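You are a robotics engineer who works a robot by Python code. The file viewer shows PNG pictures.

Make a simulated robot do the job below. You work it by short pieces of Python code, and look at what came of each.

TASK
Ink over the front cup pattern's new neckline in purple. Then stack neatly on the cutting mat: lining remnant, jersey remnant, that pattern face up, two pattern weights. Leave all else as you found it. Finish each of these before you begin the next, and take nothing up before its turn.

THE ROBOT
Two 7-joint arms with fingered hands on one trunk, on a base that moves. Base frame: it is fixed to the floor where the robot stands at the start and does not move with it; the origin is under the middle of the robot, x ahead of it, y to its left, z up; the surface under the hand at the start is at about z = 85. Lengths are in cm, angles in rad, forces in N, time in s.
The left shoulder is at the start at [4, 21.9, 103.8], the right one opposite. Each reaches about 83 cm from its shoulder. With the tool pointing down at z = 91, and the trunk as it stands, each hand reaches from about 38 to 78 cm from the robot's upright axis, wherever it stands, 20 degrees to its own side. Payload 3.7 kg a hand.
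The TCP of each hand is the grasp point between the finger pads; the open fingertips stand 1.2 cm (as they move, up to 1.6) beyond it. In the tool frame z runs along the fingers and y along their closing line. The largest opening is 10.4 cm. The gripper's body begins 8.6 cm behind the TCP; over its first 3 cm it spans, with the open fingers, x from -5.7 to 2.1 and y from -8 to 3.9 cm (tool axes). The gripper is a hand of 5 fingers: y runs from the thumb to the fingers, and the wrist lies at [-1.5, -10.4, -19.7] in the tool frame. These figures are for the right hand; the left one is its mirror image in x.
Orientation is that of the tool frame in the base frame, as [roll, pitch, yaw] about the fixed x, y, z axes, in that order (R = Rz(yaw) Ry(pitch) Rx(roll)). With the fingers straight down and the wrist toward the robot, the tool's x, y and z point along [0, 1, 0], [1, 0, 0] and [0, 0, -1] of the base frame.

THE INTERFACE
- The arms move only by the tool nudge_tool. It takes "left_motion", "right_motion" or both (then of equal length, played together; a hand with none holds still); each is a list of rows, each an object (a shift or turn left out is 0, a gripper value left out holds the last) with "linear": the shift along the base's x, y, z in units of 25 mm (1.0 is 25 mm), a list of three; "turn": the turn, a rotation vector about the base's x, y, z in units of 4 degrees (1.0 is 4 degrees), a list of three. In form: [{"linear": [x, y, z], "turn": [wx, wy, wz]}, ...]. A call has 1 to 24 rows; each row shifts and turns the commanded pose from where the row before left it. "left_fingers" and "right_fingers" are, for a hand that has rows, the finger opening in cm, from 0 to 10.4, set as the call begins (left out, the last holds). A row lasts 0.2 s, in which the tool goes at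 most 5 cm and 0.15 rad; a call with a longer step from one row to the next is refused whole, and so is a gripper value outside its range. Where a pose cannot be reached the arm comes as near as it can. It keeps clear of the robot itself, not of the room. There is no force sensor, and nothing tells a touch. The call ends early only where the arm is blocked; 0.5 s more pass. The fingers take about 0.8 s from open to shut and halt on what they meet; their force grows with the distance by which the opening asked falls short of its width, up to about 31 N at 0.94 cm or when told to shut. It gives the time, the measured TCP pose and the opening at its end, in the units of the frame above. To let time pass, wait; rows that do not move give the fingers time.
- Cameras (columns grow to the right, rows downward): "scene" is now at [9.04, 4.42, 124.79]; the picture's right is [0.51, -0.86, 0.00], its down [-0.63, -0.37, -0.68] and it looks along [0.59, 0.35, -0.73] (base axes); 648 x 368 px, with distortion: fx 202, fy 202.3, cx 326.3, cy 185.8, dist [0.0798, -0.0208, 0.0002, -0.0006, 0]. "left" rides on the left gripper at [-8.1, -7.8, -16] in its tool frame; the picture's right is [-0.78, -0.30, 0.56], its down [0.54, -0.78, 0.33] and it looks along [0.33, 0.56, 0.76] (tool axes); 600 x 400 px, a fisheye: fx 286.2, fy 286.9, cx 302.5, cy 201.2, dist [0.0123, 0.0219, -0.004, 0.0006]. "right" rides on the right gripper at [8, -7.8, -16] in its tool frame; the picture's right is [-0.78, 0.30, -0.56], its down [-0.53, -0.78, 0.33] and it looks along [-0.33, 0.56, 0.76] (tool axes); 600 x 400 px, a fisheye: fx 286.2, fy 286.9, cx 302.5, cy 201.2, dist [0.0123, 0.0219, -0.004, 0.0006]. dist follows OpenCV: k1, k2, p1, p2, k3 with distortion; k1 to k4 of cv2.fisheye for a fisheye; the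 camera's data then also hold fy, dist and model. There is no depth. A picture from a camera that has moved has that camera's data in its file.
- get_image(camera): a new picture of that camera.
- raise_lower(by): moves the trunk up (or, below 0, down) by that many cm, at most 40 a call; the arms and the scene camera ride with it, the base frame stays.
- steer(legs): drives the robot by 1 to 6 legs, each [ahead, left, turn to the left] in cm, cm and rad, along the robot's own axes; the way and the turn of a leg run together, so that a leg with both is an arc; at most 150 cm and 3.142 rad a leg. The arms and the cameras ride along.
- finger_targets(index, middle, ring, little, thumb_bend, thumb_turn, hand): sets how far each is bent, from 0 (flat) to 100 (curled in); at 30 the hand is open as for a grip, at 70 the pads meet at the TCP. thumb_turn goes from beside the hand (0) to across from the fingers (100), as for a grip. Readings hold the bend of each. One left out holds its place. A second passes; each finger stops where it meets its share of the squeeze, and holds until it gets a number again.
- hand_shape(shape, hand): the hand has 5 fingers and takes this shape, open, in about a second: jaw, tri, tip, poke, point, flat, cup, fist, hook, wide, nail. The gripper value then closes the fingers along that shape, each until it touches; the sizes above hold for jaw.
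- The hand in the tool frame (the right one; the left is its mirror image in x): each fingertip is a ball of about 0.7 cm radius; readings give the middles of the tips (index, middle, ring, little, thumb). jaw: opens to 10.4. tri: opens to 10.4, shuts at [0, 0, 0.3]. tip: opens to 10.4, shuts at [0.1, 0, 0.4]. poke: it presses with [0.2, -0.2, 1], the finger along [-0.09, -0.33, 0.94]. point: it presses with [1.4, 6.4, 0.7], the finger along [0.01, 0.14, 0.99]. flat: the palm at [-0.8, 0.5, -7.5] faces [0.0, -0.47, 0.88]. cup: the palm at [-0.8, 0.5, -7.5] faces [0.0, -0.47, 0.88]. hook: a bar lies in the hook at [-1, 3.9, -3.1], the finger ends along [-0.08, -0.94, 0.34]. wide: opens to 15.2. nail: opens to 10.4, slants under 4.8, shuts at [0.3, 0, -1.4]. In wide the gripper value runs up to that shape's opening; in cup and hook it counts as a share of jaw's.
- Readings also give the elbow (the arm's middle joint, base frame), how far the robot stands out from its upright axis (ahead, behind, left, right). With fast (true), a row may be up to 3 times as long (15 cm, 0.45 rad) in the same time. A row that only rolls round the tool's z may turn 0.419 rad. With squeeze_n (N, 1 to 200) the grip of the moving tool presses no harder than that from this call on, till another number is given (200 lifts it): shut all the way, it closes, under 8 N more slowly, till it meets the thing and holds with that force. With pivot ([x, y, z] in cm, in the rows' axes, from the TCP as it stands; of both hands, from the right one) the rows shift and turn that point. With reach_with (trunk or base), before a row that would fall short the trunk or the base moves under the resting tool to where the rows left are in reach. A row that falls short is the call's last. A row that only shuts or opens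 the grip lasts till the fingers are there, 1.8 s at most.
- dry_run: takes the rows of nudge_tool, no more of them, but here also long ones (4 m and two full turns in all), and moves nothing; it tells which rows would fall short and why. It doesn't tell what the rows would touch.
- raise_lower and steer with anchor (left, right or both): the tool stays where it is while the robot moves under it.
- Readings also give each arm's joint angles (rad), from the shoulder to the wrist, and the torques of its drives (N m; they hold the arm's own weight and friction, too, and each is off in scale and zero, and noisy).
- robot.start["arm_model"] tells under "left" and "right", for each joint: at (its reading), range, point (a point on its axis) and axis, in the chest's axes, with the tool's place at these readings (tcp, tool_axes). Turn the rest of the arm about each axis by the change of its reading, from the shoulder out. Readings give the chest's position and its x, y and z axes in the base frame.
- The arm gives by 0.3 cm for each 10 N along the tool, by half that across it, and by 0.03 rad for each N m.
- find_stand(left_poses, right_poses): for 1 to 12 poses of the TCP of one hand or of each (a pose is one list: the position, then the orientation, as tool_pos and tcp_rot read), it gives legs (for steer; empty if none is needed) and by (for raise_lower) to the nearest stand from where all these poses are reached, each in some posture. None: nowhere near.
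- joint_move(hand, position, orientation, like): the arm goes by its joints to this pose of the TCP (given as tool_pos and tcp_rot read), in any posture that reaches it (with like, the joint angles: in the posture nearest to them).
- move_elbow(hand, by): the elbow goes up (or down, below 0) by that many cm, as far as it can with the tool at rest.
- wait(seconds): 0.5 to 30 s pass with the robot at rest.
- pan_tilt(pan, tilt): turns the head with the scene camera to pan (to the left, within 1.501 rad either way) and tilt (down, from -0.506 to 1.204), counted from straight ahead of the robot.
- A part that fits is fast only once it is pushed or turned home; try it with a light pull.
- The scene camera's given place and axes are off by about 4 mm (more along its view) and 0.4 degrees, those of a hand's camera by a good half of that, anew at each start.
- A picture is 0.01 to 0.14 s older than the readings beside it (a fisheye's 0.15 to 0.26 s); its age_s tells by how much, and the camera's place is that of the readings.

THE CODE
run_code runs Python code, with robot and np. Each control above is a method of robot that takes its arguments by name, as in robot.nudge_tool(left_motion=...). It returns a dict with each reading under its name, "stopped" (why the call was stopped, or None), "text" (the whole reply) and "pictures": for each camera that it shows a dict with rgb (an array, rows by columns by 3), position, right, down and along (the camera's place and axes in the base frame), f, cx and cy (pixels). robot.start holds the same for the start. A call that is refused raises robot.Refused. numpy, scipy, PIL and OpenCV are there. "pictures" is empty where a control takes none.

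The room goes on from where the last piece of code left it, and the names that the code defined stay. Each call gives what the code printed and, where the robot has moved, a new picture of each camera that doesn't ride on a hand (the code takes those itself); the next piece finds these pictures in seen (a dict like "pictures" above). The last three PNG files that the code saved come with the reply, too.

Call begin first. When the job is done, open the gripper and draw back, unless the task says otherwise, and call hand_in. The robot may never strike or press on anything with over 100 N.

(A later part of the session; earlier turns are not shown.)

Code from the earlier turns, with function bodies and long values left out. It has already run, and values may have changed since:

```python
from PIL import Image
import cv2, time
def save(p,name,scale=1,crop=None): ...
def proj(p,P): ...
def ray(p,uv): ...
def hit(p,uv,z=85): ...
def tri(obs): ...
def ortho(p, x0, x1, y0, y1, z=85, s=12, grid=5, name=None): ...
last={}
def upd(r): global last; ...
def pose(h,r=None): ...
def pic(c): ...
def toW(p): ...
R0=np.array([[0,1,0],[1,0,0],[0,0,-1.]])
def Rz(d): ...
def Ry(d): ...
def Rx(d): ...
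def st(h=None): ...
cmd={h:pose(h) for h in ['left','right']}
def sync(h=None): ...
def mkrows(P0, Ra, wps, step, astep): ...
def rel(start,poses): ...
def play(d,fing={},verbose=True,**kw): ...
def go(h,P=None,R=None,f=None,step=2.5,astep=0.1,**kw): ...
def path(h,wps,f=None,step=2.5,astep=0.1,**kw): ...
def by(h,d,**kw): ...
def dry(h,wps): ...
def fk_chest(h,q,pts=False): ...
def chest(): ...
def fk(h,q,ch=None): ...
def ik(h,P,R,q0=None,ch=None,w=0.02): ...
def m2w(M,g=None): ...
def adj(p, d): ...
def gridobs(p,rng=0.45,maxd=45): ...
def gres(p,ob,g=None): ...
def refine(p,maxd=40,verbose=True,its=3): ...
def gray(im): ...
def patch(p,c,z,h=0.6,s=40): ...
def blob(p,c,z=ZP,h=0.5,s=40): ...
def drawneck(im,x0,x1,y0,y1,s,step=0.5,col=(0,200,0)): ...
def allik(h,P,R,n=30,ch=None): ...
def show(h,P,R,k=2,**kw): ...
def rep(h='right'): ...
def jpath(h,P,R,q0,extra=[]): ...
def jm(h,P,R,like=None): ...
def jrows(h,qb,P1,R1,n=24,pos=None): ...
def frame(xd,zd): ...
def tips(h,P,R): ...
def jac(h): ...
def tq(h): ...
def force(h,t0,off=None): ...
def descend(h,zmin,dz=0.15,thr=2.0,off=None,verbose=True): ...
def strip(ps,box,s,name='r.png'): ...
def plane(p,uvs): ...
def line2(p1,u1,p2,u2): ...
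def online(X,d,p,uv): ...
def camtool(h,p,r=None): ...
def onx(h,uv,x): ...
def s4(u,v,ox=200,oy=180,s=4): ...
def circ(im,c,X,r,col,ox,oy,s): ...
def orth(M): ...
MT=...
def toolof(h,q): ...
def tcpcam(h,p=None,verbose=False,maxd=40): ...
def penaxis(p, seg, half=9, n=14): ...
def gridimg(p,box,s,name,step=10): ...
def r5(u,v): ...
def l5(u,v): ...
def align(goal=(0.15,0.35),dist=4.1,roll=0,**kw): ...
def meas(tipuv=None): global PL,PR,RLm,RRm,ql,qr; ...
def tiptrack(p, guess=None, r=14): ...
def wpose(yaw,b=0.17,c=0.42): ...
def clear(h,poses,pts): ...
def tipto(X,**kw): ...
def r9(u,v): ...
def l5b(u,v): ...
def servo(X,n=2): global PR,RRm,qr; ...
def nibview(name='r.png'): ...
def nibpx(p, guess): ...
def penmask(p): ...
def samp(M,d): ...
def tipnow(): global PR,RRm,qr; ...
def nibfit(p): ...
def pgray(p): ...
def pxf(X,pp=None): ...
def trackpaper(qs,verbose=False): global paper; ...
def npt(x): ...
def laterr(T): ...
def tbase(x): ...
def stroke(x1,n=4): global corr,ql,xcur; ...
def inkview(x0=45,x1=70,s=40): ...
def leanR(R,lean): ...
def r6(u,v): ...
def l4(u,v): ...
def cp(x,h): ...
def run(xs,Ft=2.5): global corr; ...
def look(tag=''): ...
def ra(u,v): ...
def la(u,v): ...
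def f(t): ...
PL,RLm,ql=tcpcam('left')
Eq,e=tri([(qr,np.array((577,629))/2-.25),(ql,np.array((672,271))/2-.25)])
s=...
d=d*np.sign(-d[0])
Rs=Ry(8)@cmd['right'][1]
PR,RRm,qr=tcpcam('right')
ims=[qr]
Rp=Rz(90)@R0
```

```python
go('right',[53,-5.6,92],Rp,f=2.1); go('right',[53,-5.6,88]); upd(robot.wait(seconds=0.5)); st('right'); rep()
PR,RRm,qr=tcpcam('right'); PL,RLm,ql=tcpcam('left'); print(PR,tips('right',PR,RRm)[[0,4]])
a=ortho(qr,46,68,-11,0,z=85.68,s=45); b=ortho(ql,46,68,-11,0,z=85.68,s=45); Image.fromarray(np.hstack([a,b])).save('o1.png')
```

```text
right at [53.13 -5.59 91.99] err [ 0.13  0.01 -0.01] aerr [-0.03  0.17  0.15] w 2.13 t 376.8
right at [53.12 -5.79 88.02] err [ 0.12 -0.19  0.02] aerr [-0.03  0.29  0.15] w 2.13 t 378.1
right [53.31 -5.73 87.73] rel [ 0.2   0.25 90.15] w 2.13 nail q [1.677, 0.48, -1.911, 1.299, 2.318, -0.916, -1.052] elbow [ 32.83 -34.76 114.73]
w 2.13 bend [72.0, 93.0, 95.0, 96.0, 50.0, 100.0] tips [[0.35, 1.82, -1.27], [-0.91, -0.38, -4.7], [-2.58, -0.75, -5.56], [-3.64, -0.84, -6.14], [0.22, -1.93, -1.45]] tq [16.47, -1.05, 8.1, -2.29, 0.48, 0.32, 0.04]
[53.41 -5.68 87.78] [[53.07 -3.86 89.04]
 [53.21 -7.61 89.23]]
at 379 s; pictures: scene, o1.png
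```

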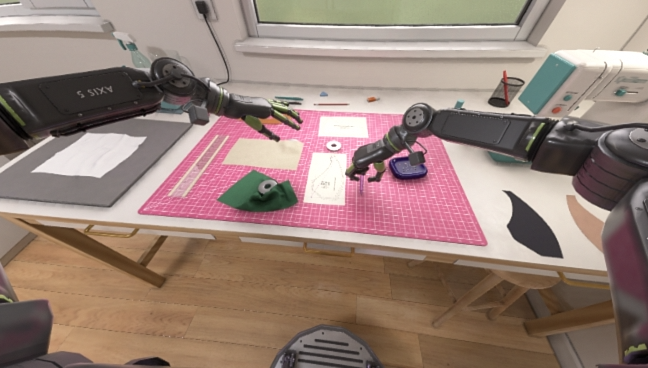

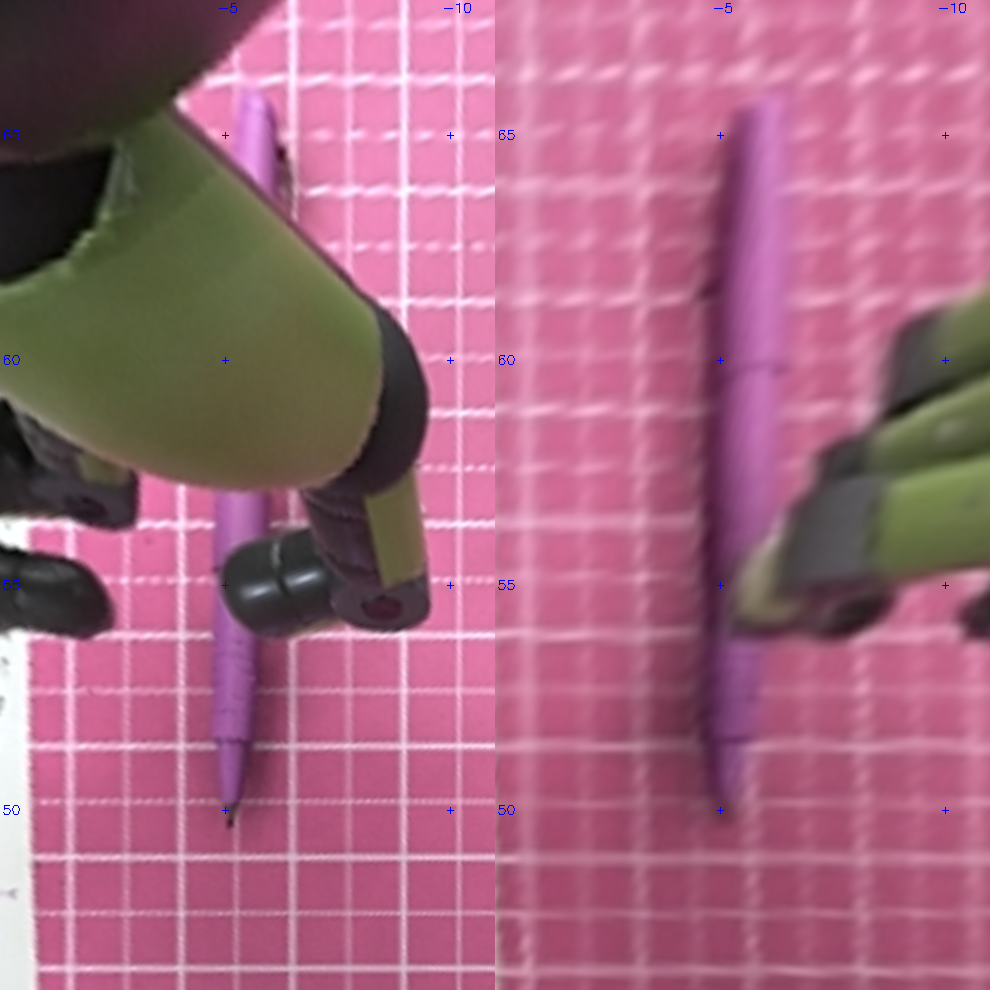

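```python
Rp=Rz(87.3)@R0
go('right',cmd['right'][0]+[0,0.33,-2.5],Rp,step=0.8)
descend('right',84.2,thr=2.5)
PR,RRm,qr=tcpcam('right'); print(PR,tips('right',PR,RRm)[[0,4]]); ims=[qr]
by('right',[0,0,-0.05],verbose=False)
go('right',f=0,squeeze_n=5); rep(); ims.append(pic('right'))
by('right',[0,0,1.2],step=0.6); upd(robot.wait(seconds=0.5)); rep(); ims.append(pic('right'))
strip(ims,(220,190,400,340),3)
```

```text
right at [53.1  -5.3  85.53] err [ 0.1  -0.03  0.03] aerr [-0.03  0.06 -0.07] w 2.13 t 379.9
cmd z 85.20 read 85.09 F [ 0.7   0.37 -0.85]
cmd z 85.05 read 85.06 F [ 0.17  0.58 -0.68]
cmd z 84.90 read 84.68 F [ 0.11 -0.05  0.26]
cmd z 84.75 read 84.71 F [ 0.11 -0.15  0.33]
cmd z 84.60 read 84.66 F [0.12 0.87 1.01]
cmd z 84.45 read 84.67 F [-0.82  0.2   3.92]
[53.24 -5.23 84.56] [[52.96 -3.42 85.94]
 [52.93 -7.15 86.01]]
right at [53.   -5.19 84.67] err [-0.    0.08  0.27] aerr [ 0.09 -0.06 -0.07] w 1.25 t 384.9
w 1.25 bend [74.0, 93.0, 95.0, 96.0, 50.0, 100.0] tips [[0.38, 1.21, -1.36], [-0.91, -0.33, -4.82], [-2.58, -0.75, -5.56], [-3.64, -0.84, -6.14], [0.32, -1.35, -1.49]] tq [14.22, -0.41, 6.35, -2.26, -0.04, -0.03, -0.07]
right at [53.03 -5.28 85.62] err [ 0.03 -0.01  0.02] aerr [-0.04 -0.06 -0.07] w 0.14 t 385.8
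w 0.0 bend [76.0, 93.0, 95.0, 96.0, 51.0, 100.0] tips [[0.4, 0.52, -1.33], [-0.91, -0.33, -4.82], [-2.48, -0.61, -5.46], [-3.7, -0.85, -6.2], [0.31, -0.73, -1.56]] tq [16.64, -0.94, 7.86, -2.11, 0.44, 0.35, 0.03]
at 386 s; pictures: scene, r.png
```

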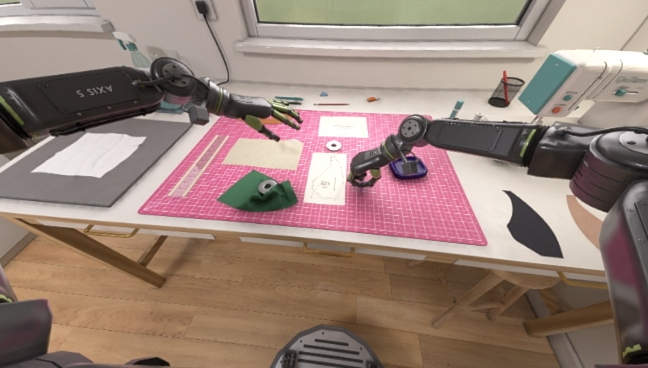

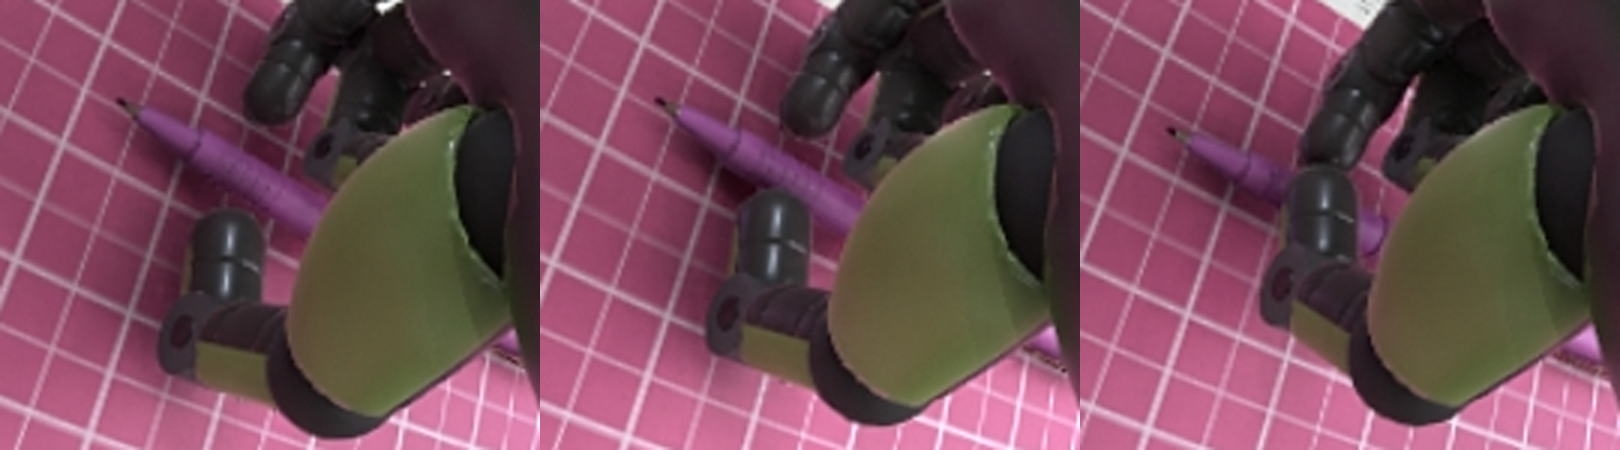

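```python
go('right',f=1.9); upd(robot.wait(seconds=0.5))
PR,RRm,qr=tcpcam('right'); ortho(qr,47,60,-9,-1,z=85.68,s=50,name='o1.png')
go('right',[cmd['right'][0][0],cmd['right'][0][1],84.62],step=0.4); rep(); ims=[pic('right')]
go('right',f=0,squeeze_n=6); rep()
for i in range(3):
    if last['right_grip_width']<0.7: break
    by('right',[0,0,0.06],verbose=False); upd(robot.wait(seconds=0.5)); rep()
ims.append(pic('right'))
by('right',[0,0,1.2],step=0.6); upd(robot.wait(seconds=0.5)); rep(); ims.append(pic('right'))
strip(ims,(220,190,400,340),3)
```

```text
right at [53.02 -5.25 85.59] err [ 0.02  0.02 -0.01] aerr [-0.04 -0.06 -0.07] w 1.89 t 387.4
right at [53.12 -5.18 84.69] err [0.12 0.09 0.07] aerr [-0.03  0.06 -0.07] w 1.9 t 388.8
w 1.9 bend [72.0, 93.0, 95.0, 96.0, 50.0, 100.0] tips [[0.3, 1.67, -1.37], [-0.91, -0.33, -4.82], [-2.48, -0.61, -5.46], [-3.66, -0.8, -6.09], [0.26, -1.71, -1.5]] tq [16.59, -1.18, 8.21, -2.25, 0.38, 0.34, 0.01]
right at [53.1  -5.16 84.71] err [0.1  0.11 0.09] aerr [-0.03  0.06 -0.07] w 0.39 t 390.3
w 0.39 bend [75.0, 97.0, 98.0, 100.0, 50.0, 100.0] tips [[0.48, 0.71, -1.38], [-0.89, -0.27, -5.26], [-2.5, -0.74, -6.12], [-3.5, -0.78, -6.62], [0.32, -1.19, -1.49]] tq [16.8, -0.47, 7.81, -2.02, 0.4, 0.34, 0.05]
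right at [53.   -5.35 85.83] err [ 0.   -0.08  0.01] aerr [-0.04 -0.06  0.04] w 0.25 t 391.2
w 0.25 bend [75.0, 100.0, 100.0, 100.0, 50.0, 100.0] tips [[0.4, 0.64, -1.27], [-0.93, -0.18, -5.9], [-2.5, -0.41, -6.6], [-3.7, -0.6, -7.1], [0.25, -1.3, -1.49]] tq [16.45, -0.84, 8.06, -2.12, 0.41, 0.33, 0.04]
at 392 s; pictures: scene, o1.png, r.png
```

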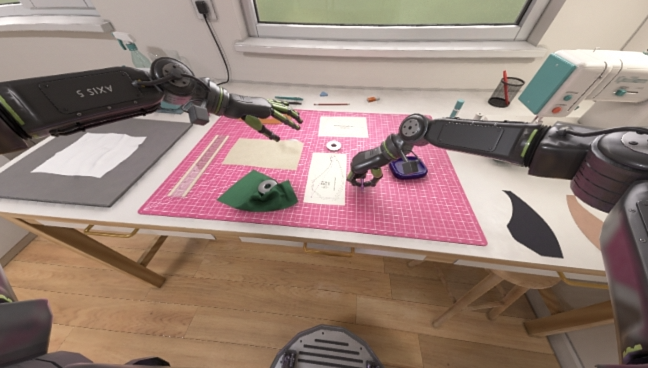

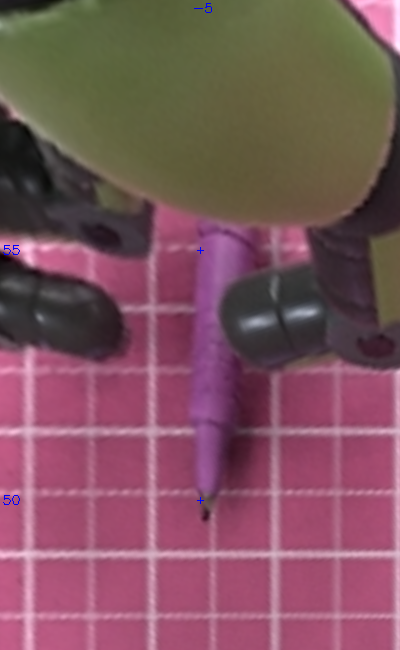

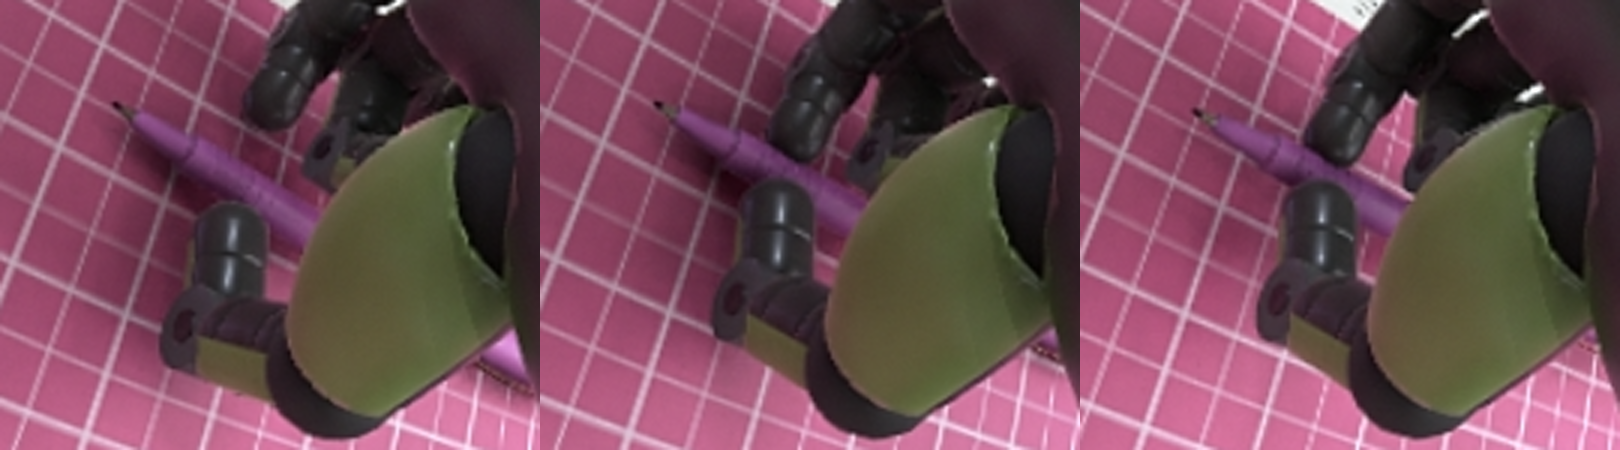

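```python
ims=[]
for sq in [10,15,22,31]:
    go('right',f=0,squeeze_n=sq,verbose=False); upd(robot.wait(seconds=2)); ims.append(pic('right')); print(sq,last['right_grip_width'],np.array(last['right_fingertips'])[[0,4]].ravel())
    if last['right_grip_width']<0.03: break
strip(ims,(240,200,340,290),4); save(pic('left'),'l.png',2)
```

```text
10 0.12 [ 0.57  0.54 -1.26  0.29 -1.13 -1.56]
15 0.1 [ 0.37  0.58 -1.25  0.39 -1.09 -1.47]
22 0.08 [ 0.37  0.58 -1.25  0.4  -0.97 -1.49]
31 0.0 [ 0.37  0.58 -1.25  0.29 -1.   -1.52]
at 402 s; pictures: scene, r.png, l.png
```

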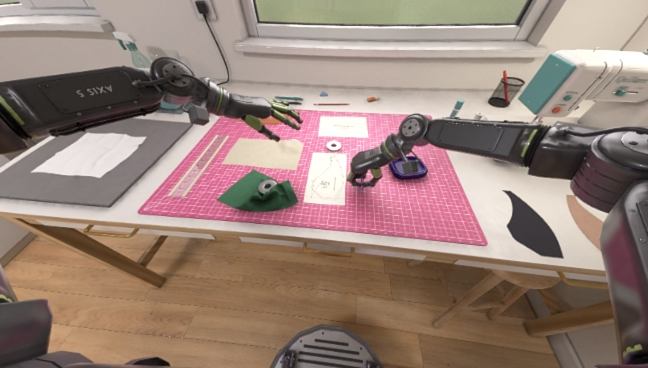

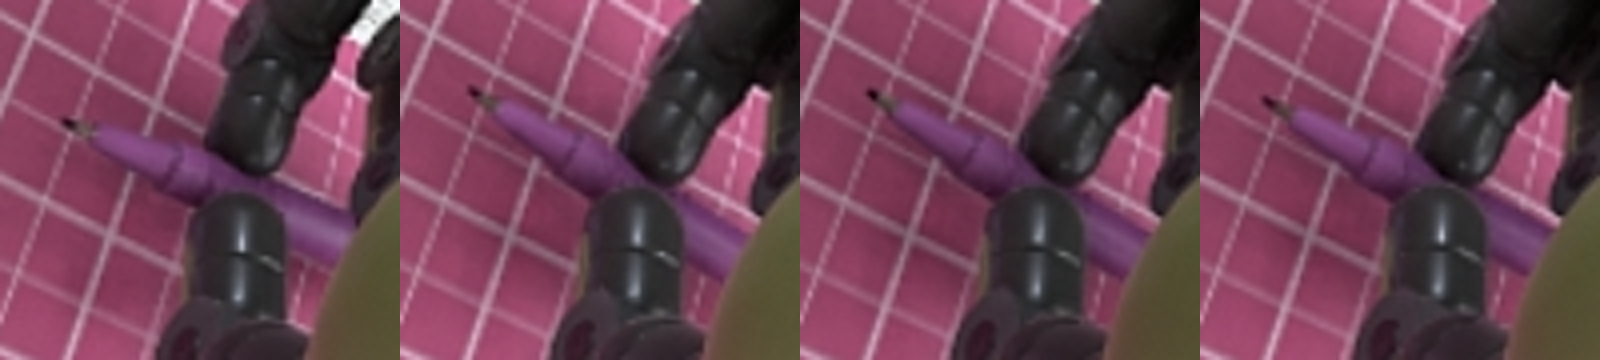

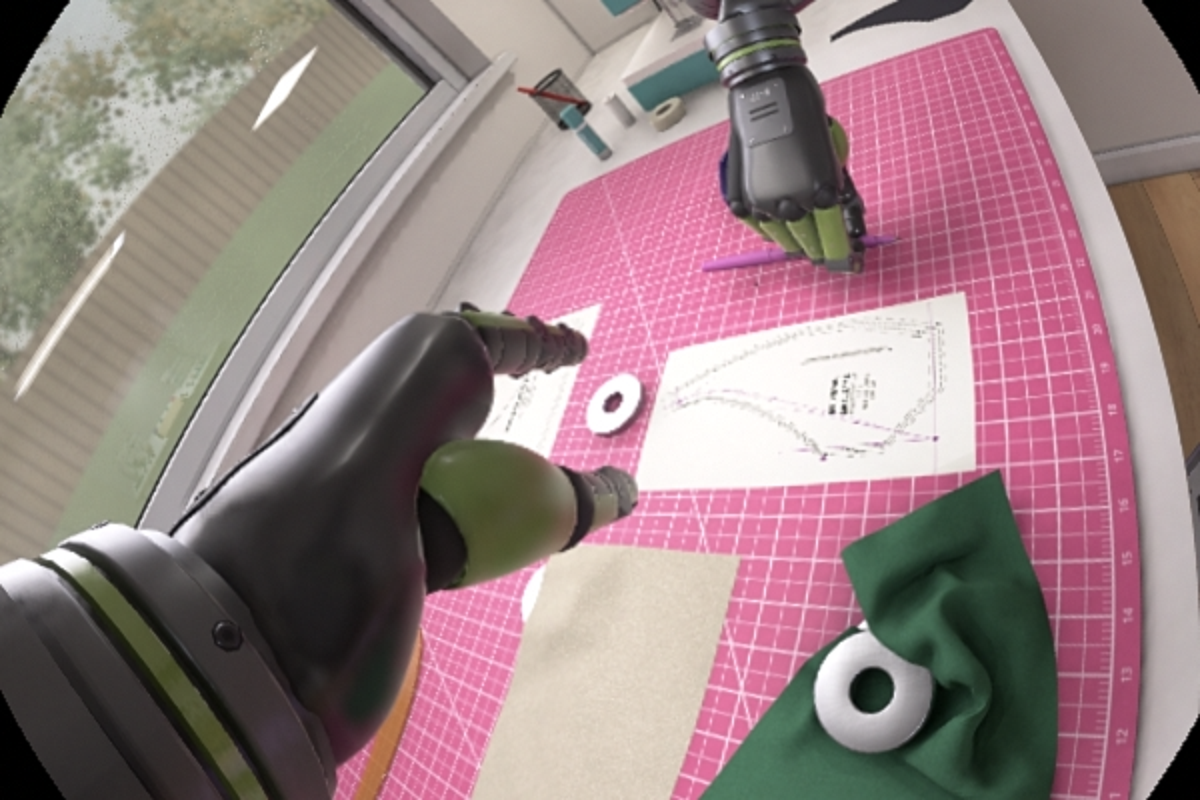

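```python
by('right',[0,0,-0.85],step=0.4); go('right',f=2.0,squeeze_n=6); upd(robot.wait(seconds=0.5)); by('right',[0,0,4],step=1)
go('right',squeeze_n=31,verbose=False); go('left',squeeze_n=31,verbose=False)
PR,RRm,qr=tcpcam('right'); ortho(qr,46,68,-11,0,z=85.68,s=35,name='o1.png')
# bring the right hand to a place where the scene camera looks along its x axis
s_=pic('scene'); print(s_['position'])
Pv=np.array([36,-4,107.]); v=s_['position']-Pv; v/=np.linalg.norm(v); Rv=frame(v,[0,1,-0.2]); print(Rv)
q,e,pts=ik('right',Pv,Rv); print(q,e,pts); dry('right',[([48,-5,100],Rp),(Pv,Rv)])
```

```text
right at [53.12 -5.36 84.95] err [ 0.12 -0.09 -0.02] aerr [-0.03  0.06 -0.07] w 0.0 t 402.8
right at [53.13 -5.35 84.98] err [ 0.13 -0.08  0.01] aerr [-0.04 -0.06 -0.07] w 2.06 t 404.1
right at [53.15 -5.31 89.05] err [ 0.15 -0.04  0.08] aerr [-0.04 -0.06 -0.07] w 1.98 t 406.0
[ 10.21   0.92 132.74]
[[-0.7   0.71 -0.  ]
 [ 0.13  0.14  0.98]
 [ 0.7   0.69 -0.19]]
[ 0.4   1.   -0.62  2.35  2.76 -0.11 -0.83] 0.010446608969780669 [[  4.32 -15.2  112.16]
 [  4.33 -22.05 112.15]
 [  6.31 -30.06 107.43]
 [ 12.83 -48.13  96.11]
 [ 19.33 -41.24  97.55]
 [ 29.7  -25.   102.56]
 [ 32.04 -20.23 103.99]]
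every row is in reach
right fingertips at the last pose, as now bent (base frame): [[36.6, 8.5, 108.6], [37.2, 4.6, 107.1], [38.4, 4.0, 105.8], [39.4, 3.5, 105.1], [34.4, 6.9, 106.3]]
at 408 s; pictures: scene, o1.png
```

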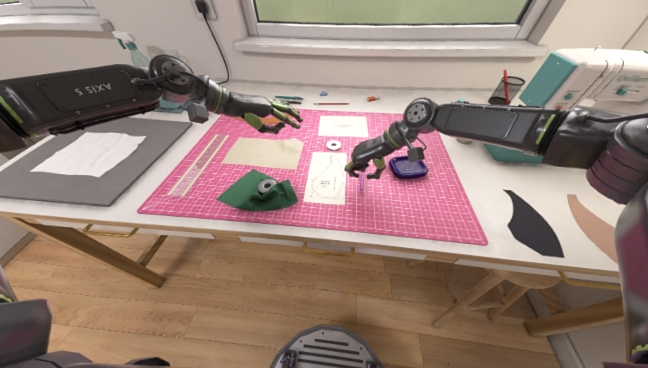

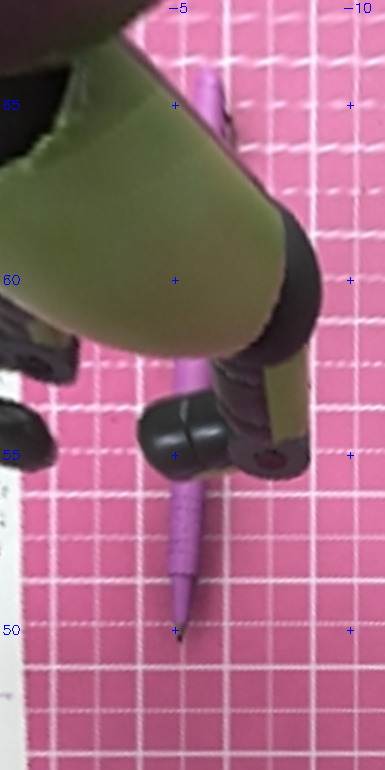

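```python
upd(robot.hand_shape(shape='jaw',hand='left'))
RLv=Rz(-85)@R0; PLv=np.array([56,4,101.]); cam=PLv+RLv@MT['left'][0]
dirv=RLv@np.array([-0.3,0.2,0.93]); Lc=cam+dirv*18; Rv=frame(dirv,[1,0.25,0]); Pv=Lc-Rv@np.array([-1,1.5,-5]); print(cam,Lc,Pv,Pv+Rv@MT['right'][0])
Pm=np.array([52,-12,100.])
dry('right',[(Pm,Rv),(Pv,Rv)]); dry('left',[(PLv,RLv)]); print(ik('right',Pv,Rv))
```

```text
[ 47.25  11.06 117.  ] [ 42.19   7.01 100.26] [46.91  6.24 97.95] [31.65 -5.89 96.92]
every row is in reach
right fingertips at the last pose, as now bent (base frame): [[39.6, 23.2, 97.9], [38.2, 20.0, 100.3], [38.2, 19.9, 102.2], [37.8, 19.8, 103.4], [41.5, 20.1, 98.4]]
every row is in reach
left fingertips at the last pose, as now bent (base frame): [[53.1, 18.0, 100.7], [54.6, 18.7, 100.6], [56.1, 19.3, 101.0], [57.3, 20.4, 102.8], [48.5, 28.8, 100.8]]
(array([ 1.23,  0.52, -1.4 ,  2.19,  0.39, -0.91, -0.48]), np.float64(0.01074045454972138), array([[  4.32, -15.2 , 112.16],
       [  4.33, -22.05, 112.15],
       [ 12.13, -26.74, 109.4 ],
       [ 31.38, -35.95, 102.95],
       [ 32.74, -26.53, 104.07],
       [ 31.51,  -6.95, 107.42],
       [ 34.8 ,  -3.  , 105.47]]))
at 409 s; pictures: scene
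```

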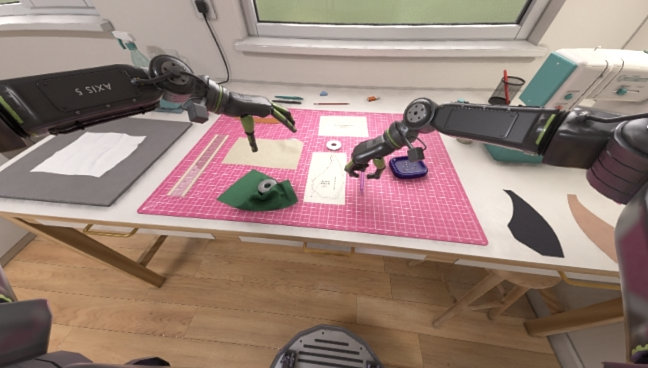

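```python
go('left',PLv,RLv,f=3)
path('right',[([52,-10,96],Rp),(Pm,Rv),(Pv,Rv)]); upd(robot.wait(seconds=0.5))
def sideview(p,PR,RRm,x=-1,s=28):
    ys=np.arange(9,-9,-1/s); zs=np.arange(-14,3,1/s); Y,Z=np.meshgrid(ys,zs,indexing='ij')
    uv=proj(p,PR+np.stack([np.full_like(Y,x),Y,Z],-1)@RRm.T).astype(np.float32); im=cv2.remap(p['rgb'],uv[...,0],uv[...,1],cv2.INTER_CUBIC)
    for y in range(-8,9,2):
        for z in range(-12,3,2): cv2.drawMarker(im,(int((z+14)*s),int((9-y)*s)),(0,255,255) if y and z else (255,0,0),cv2.MARKER_CROSS,5,1)
    return im
ims=[];own=[]
for sh,ws in [('hook',[10.4,5,0]),('fist',[None,0])]:
    upd(robot.hand_shape(shape=sh,hand='right'))
    for w in ws:
        if w is not None: go('right',f=w,verbose=False)
        upd(robot.wait(seconds=1)); print(sh,w); rep(); PR,RRm,qr=tcpcam('right'); PL,RLm,ql=tcpcam('left'); ims.append(sideview(ql,PR,RRm)); own.append(qr)
Image.fromarray(np.vstack([np.hstack(ims[:3]),np.hstack(ims[3:]+[ims[0]*0])])).save('l.png'); strip(own,(200,100,420,340),1.5)
```

```text
left at [ 56.05   3.85 101.01] err [ 0.05 -0.15  0.01] aerr [ 0.1  -0.05  0.04] w 2.98 t 410.4
right at [46.98  6.37 97.85] err [ 0.07  0.13 -0.1 ] aerr [-0.17  0.01 -0.2 ] w 1.98 t 416.3
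hook 10.4
w 4.01 bend [59.0, 53.0, 58.0, 67.0, 76.0, 13.0] tips [[0.79, 3.36, -1.6], [-0.96, 3.73, -1.15], [-2.91, 3.12, -1.45], [-4.75, 2.18, -3.11], [5.02, 4.81, -4.26]] tq [12.24, -0.62, 8.32, 0.18, -0.81, 0.37, 0.14]
hook 5
w 1.89 bend [81.0, 79.0, 80.0, 83.0, 77.0, 13.0] tips [[0.81, 1.03, -3.43], [-0.97, 1.13, -2.86], [-2.73, 0.77, -3.43], [-4.5, 0.26, -4.66], [4.9, 4.75, -4.29]] tq [12.33, -0.57, 8.23, 0.03, -0.84, 0.37, 0.13]
hook 0
w 0.01 bend [100.0, 100.0, 100.0, 97.0, 82.0, 13.0] tips [[0.88, 0.05, -6.25], [-1.0, 0.09, -6.01], [-2.75, -0.06, -6.31], [-4.44, -0.22, -6.49], [3.86, 5.13, -4.37]] tq [12.33, -0.65, 8.22, 0.11, -0.85, 0.35, 0.11]
fist None
w 0.01 bend [100.0, 100.0, 100.0, 100.0, 86.0, 85.0] tips [[0.51, -0.65, -5.71], [-1.03, -0.73, -5.67], [-2.48, -1.01, -6.28], [-3.71, -1.03, -6.7], [2.01, 1.78, -2.05]] tq [12.38, -0.85, 8.28, 0.17, -0.84, 0.35, 0.1]
fist 0
w 0.01 bend [100.0, 100.0, 100.0, 100.0, 86.0, 85.0] tips [[0.51, -0.65, -5.71], [-1.03, -0.73, -5.67], [-2.48, -1.01, -6.28], [-3.71, -1.03, -6.7], [2.01, 1.78, -2.05]] tq [12.42, -0.55, 8.14, 0.18, -0.85, 0.32, 0.11]
at 429 s; pictures: scene, l.png, r.png
```

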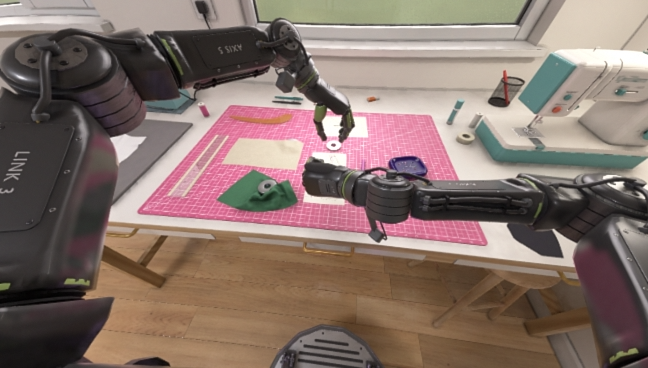

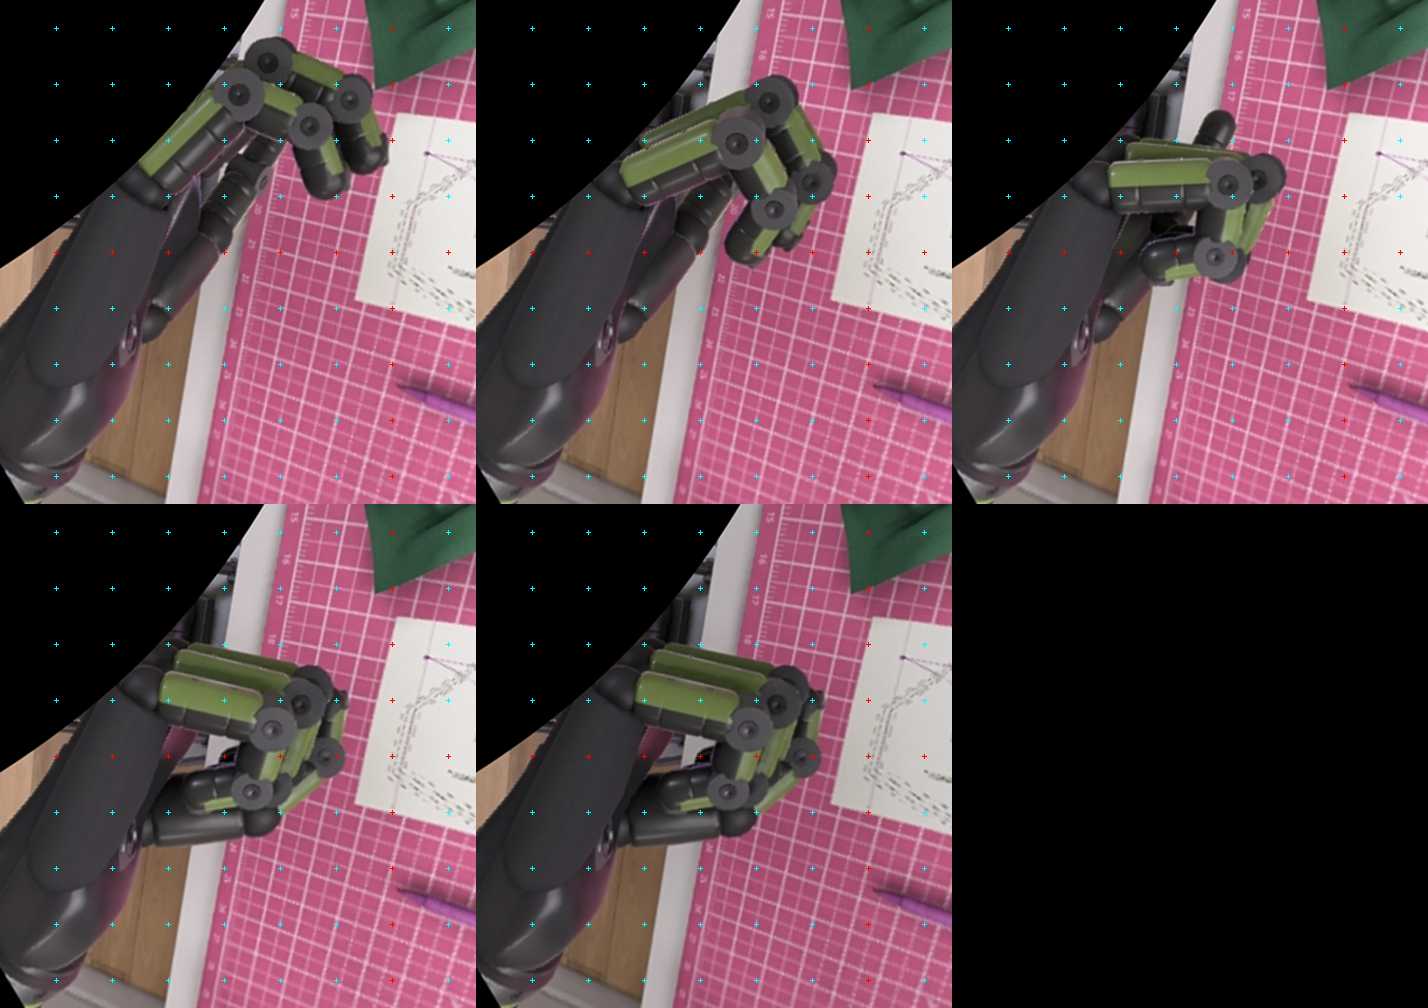

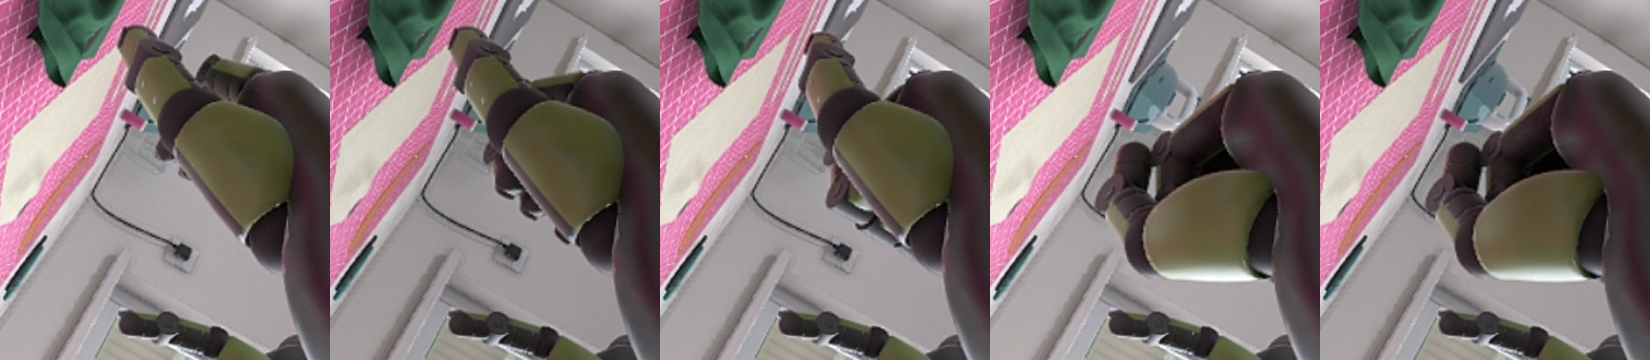

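```python
upd(robot.hand_shape(shape='jaw',hand='right')); upd(robot.wait(seconds=1))
ims=[]
def sv(x):
    PR,RRm,qr=tcpcam('right'); PL,RLm,ql=tcpcam('left'); im=sideview(ql,PR,RRm,x=x,s=44); return im[2*44:13*44,4*44:15*44]
for f,x in [('index',0.0),('middle',-1.8),('ring',-3.3),('little',-4.5)]:
    a={k:10 for k in ['index','middle','ring','little']}; a[f]=100
    upd(robot.finger_targets(hand='right',thumb_bend=20,**a)); upd(robot.wait(seconds=2)); rep(); ims.append(sv(x))
upd(robot.finger_targets(hand='right',index=85,middle=85,ring=85,little=85)); upd(robot.wait(seconds=2)); rep(); ims.append(sv(-4.5))
upd(robot.finger_targets(hand='right',index=100,middle=100,ring=100,little=100)); upd(robot.wait(seconds=2)); rep(); ims.append(sv(-4.5))
Image.fromarray(np.vstack([np.hstack(ims[:3]),np.hstack(ims[3:])])).save('l.png'); save(pic('right'),'r.png',2)
```

```text
w 4.13 bend [86.0, 10.0, 10.0, 10.0, 21.0, 97.0] tips [[0.45, -1.78, -2.86], [-1.02, 9.19, -0.82], [-3.14, 8.63, -1.35], [-5.01, 6.99, -2.97], [-0.1, -6.75, -0.1]] tq [12.33, -0.48, 8.33, 0.17, -0.85, 0.35, 0.12]
w 13.82 bend [11.0, 94.0, 10.0, 10.0, 20.0, 97.0] tips [[0.91, 8.48, -1.29], [-0.85, -1.72, -4.57], [-3.14, 8.63, -1.35], [-5.01, 6.99, -2.97], [-0.09, -6.65, -0.17]] tq [12.32, -0.61, 8.32, 0.14, -0.85, 0.35, 0.1]
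w 13.82 bend [11.0, 14.0, 92.0, 10.0, 21.0, 97.0] tips [[0.91, 8.48, -1.29], [-1.08, 8.58, -0.54], [-2.31, -2.2, -4.67], [-5.01, 6.99, -2.97], [-0.06, -6.64, -0.14]] tq [12.47, -0.81, 8.23, 0.11, -0.84, 0.37, 0.11]
w 13.82 bend [11.0, 10.0, 10.0, 88.0, 19.0, 97.0] tips [[0.91, 8.48, -1.29], [-1.12, 9.17, -0.85], [-3.08, 8.71, -1.29], [-2.98, -1.93, -4.27], [-0.13, -6.65, -0.21]] tq [12.2, -0.59, 8.28, 0.02, -0.85, 0.39, 0.1]
w 4.17 bend [85.0, 85.0, 85.0, 85.0, 27.0, 100.0] tips [[0.52, -1.6, -2.54], [-0.92, -1.24, -2.84], [-2.41, -1.59, -3.09], [-3.36, -1.39, -3.9], [-0.13, -6.71, 0.01]] tq [12.38, -0.65, 8.23, 0.1, -0.85, 0.33, 0.07]
w 6.94 bend [100.0, 100.0, 100.0, 100.0, 28.0, 100.0] tips [[0.55, -0.53, -5.8], [-0.86, -0.72, -5.81], [-2.42, -1.02, -6.18], [-3.64, -1.01, -6.68], [-0.13, -6.71, 0.01]] tq [12.39, -0.49, 8.37, 0.19, -0.86, 0.34, 0.06]
at 451 s; pictures: scene, l.png, r.png
```

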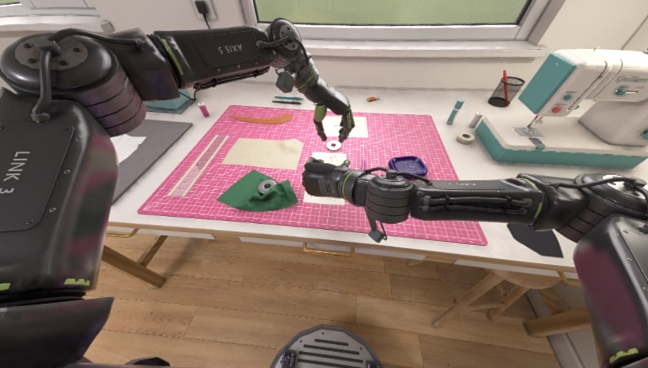

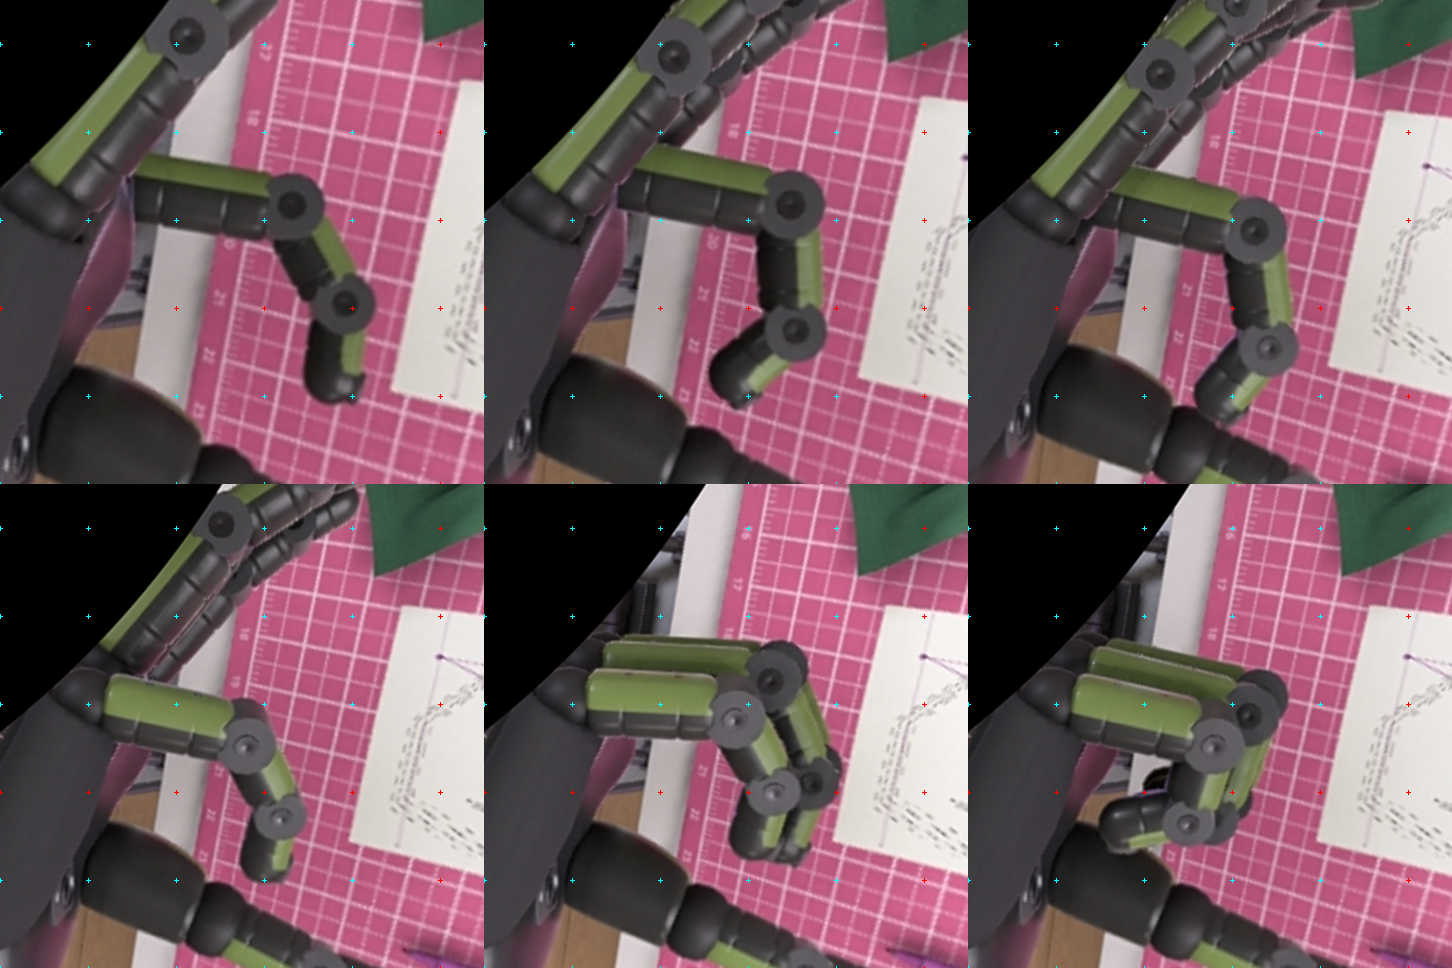

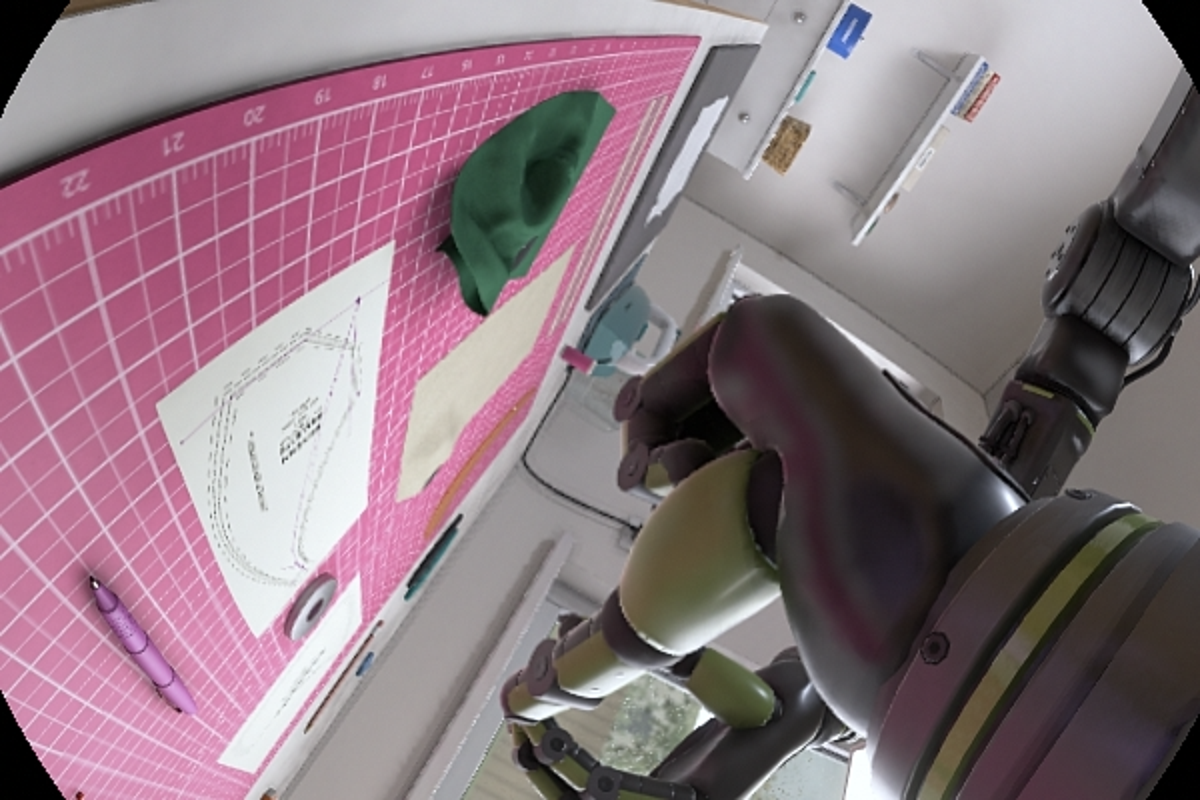

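```python
ims=[]
for b in [55,70,75,79,83]:
    upd(robot.finger_targets(hand='right',index=b,ring=b)); upd(robot.wait(seconds=1.5)); rep(); ims.append(sv(-2.5))
Image.fromarray(np.vstack([np.hstack(ims[:3]),np.hstack(ims[3:]+[ims[0]*0])])).save('l.png')
```

```text
w 6.34 bend [73.0, 100.0, 61.0, 100.0, 28.0, 100.0] tips [[0.57, 0.95, -0.76], [-0.86, -0.72, -5.81], [-2.78, 2.25, -0.22], [-3.64, -1.01, -6.68], [-0.14, -6.76, -0.14]] tq [12.36, -0.68, 8.2, 0.06, -0.88, 0.35, 0.09]
w 6.02 bend [70.0, 100.0, 70.0, 100.0, 23.0, 99.0] tips [[0.55, 0.66, 0.42], [-0.86, -0.72, -5.81], [-2.82, 0.85, -0.01], [-3.64, -1.01, -6.68], [-0.14, -6.76, -0.14]] tq [12.31, -0.43, 8.18, 0.04, -0.86, 0.34, 0.08]
w 4.85 bend [75.0, 100.0, 75.0, 100.0, 24.0, 99.0] tips [[0.5, -0.37, -0.41], [-0.86, -0.72, -5.81], [-2.66, -0.33, -0.88], [-3.64, -1.01, -6.68], [-0.12, -6.79, -0.18]] tq [12.33, -0.56, 8.1, 0.16, -0.88, 0.32, 0.05]
w 4.3 bend [79.0, 100.0, 79.0, 100.0, 27.0, 100.0] tips [[0.44, -0.99, -1.23], [-0.86, -0.72, -5.81], [-2.55, -0.93, -1.66], [-3.64, -1.01, -6.68], [-0.04, -6.75, -0.05]] tq [12.45, -0.57, 8.17, 0.07, -0.83, 0.33, 0.04]
w 4.11 bend [83.0, 100.0, 83.0, 100.0, 27.0, 100.0] tips [[0.31, -1.47, -2.09], [-0.86, -0.72, -5.81], [-2.5, -1.4, -2.7], [-3.64, -1.01, -6.68], [-0.17, -6.67, -0.27]] tq [12.34, -0.52, 8.19, 0.11, -0.86, 0.32, 0.06]
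at 464 s; pictures: scene, l.png
```

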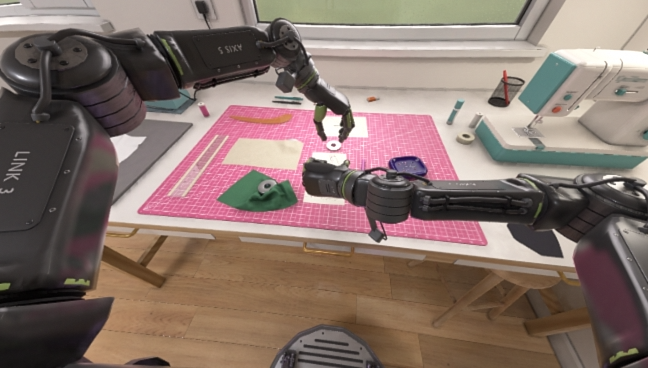

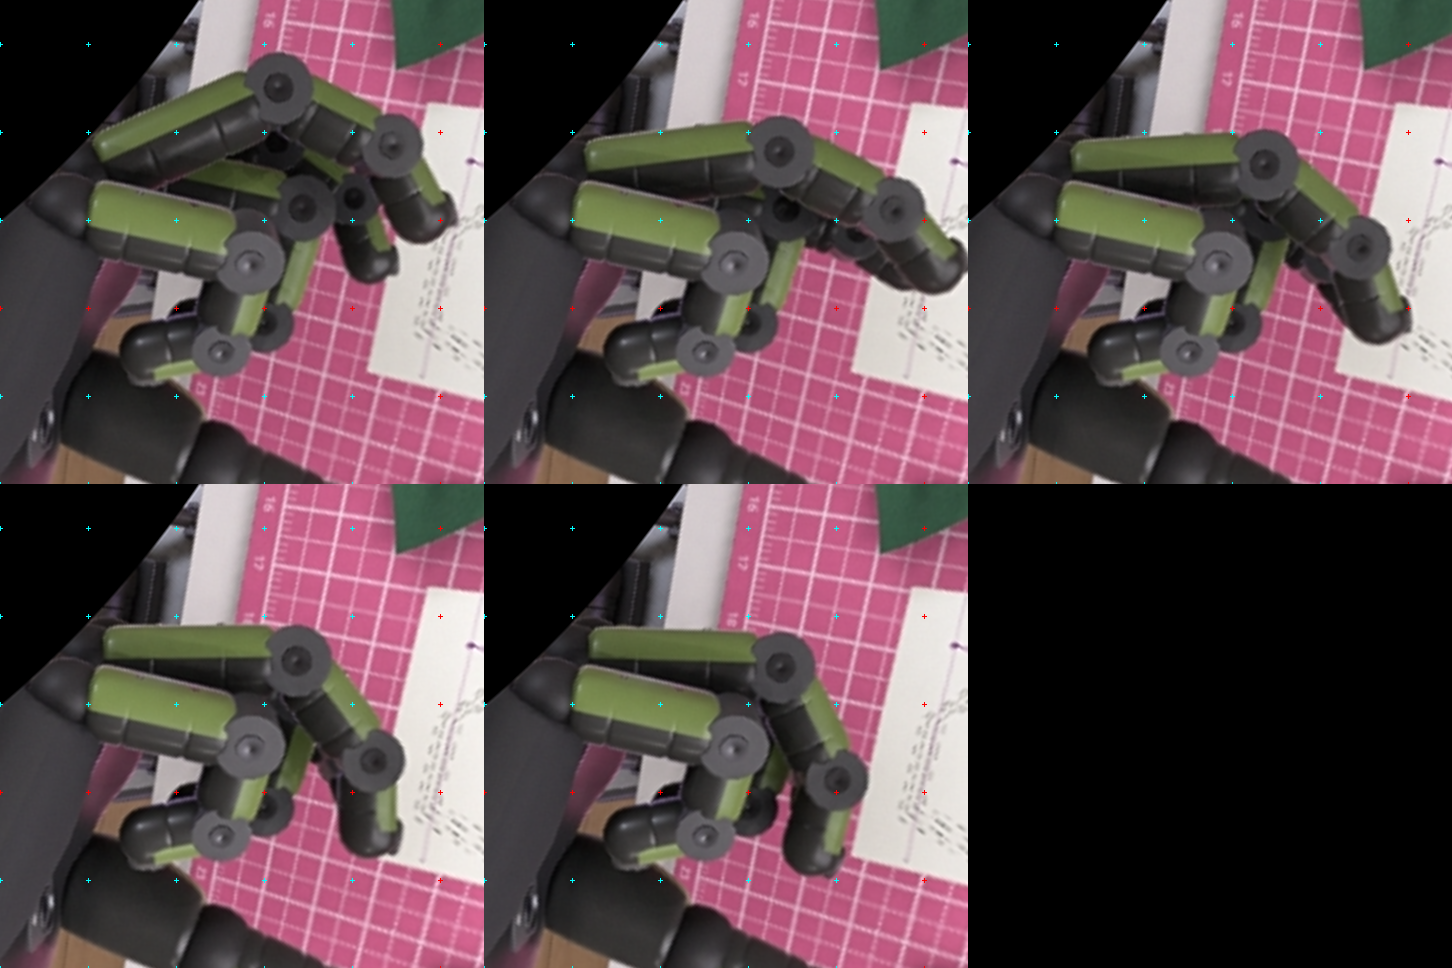

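```python
import inspect,time
p=pic('scene'); save(p,'scene.png',2)
```

```text
at 464 s; pictures: scene.png
```

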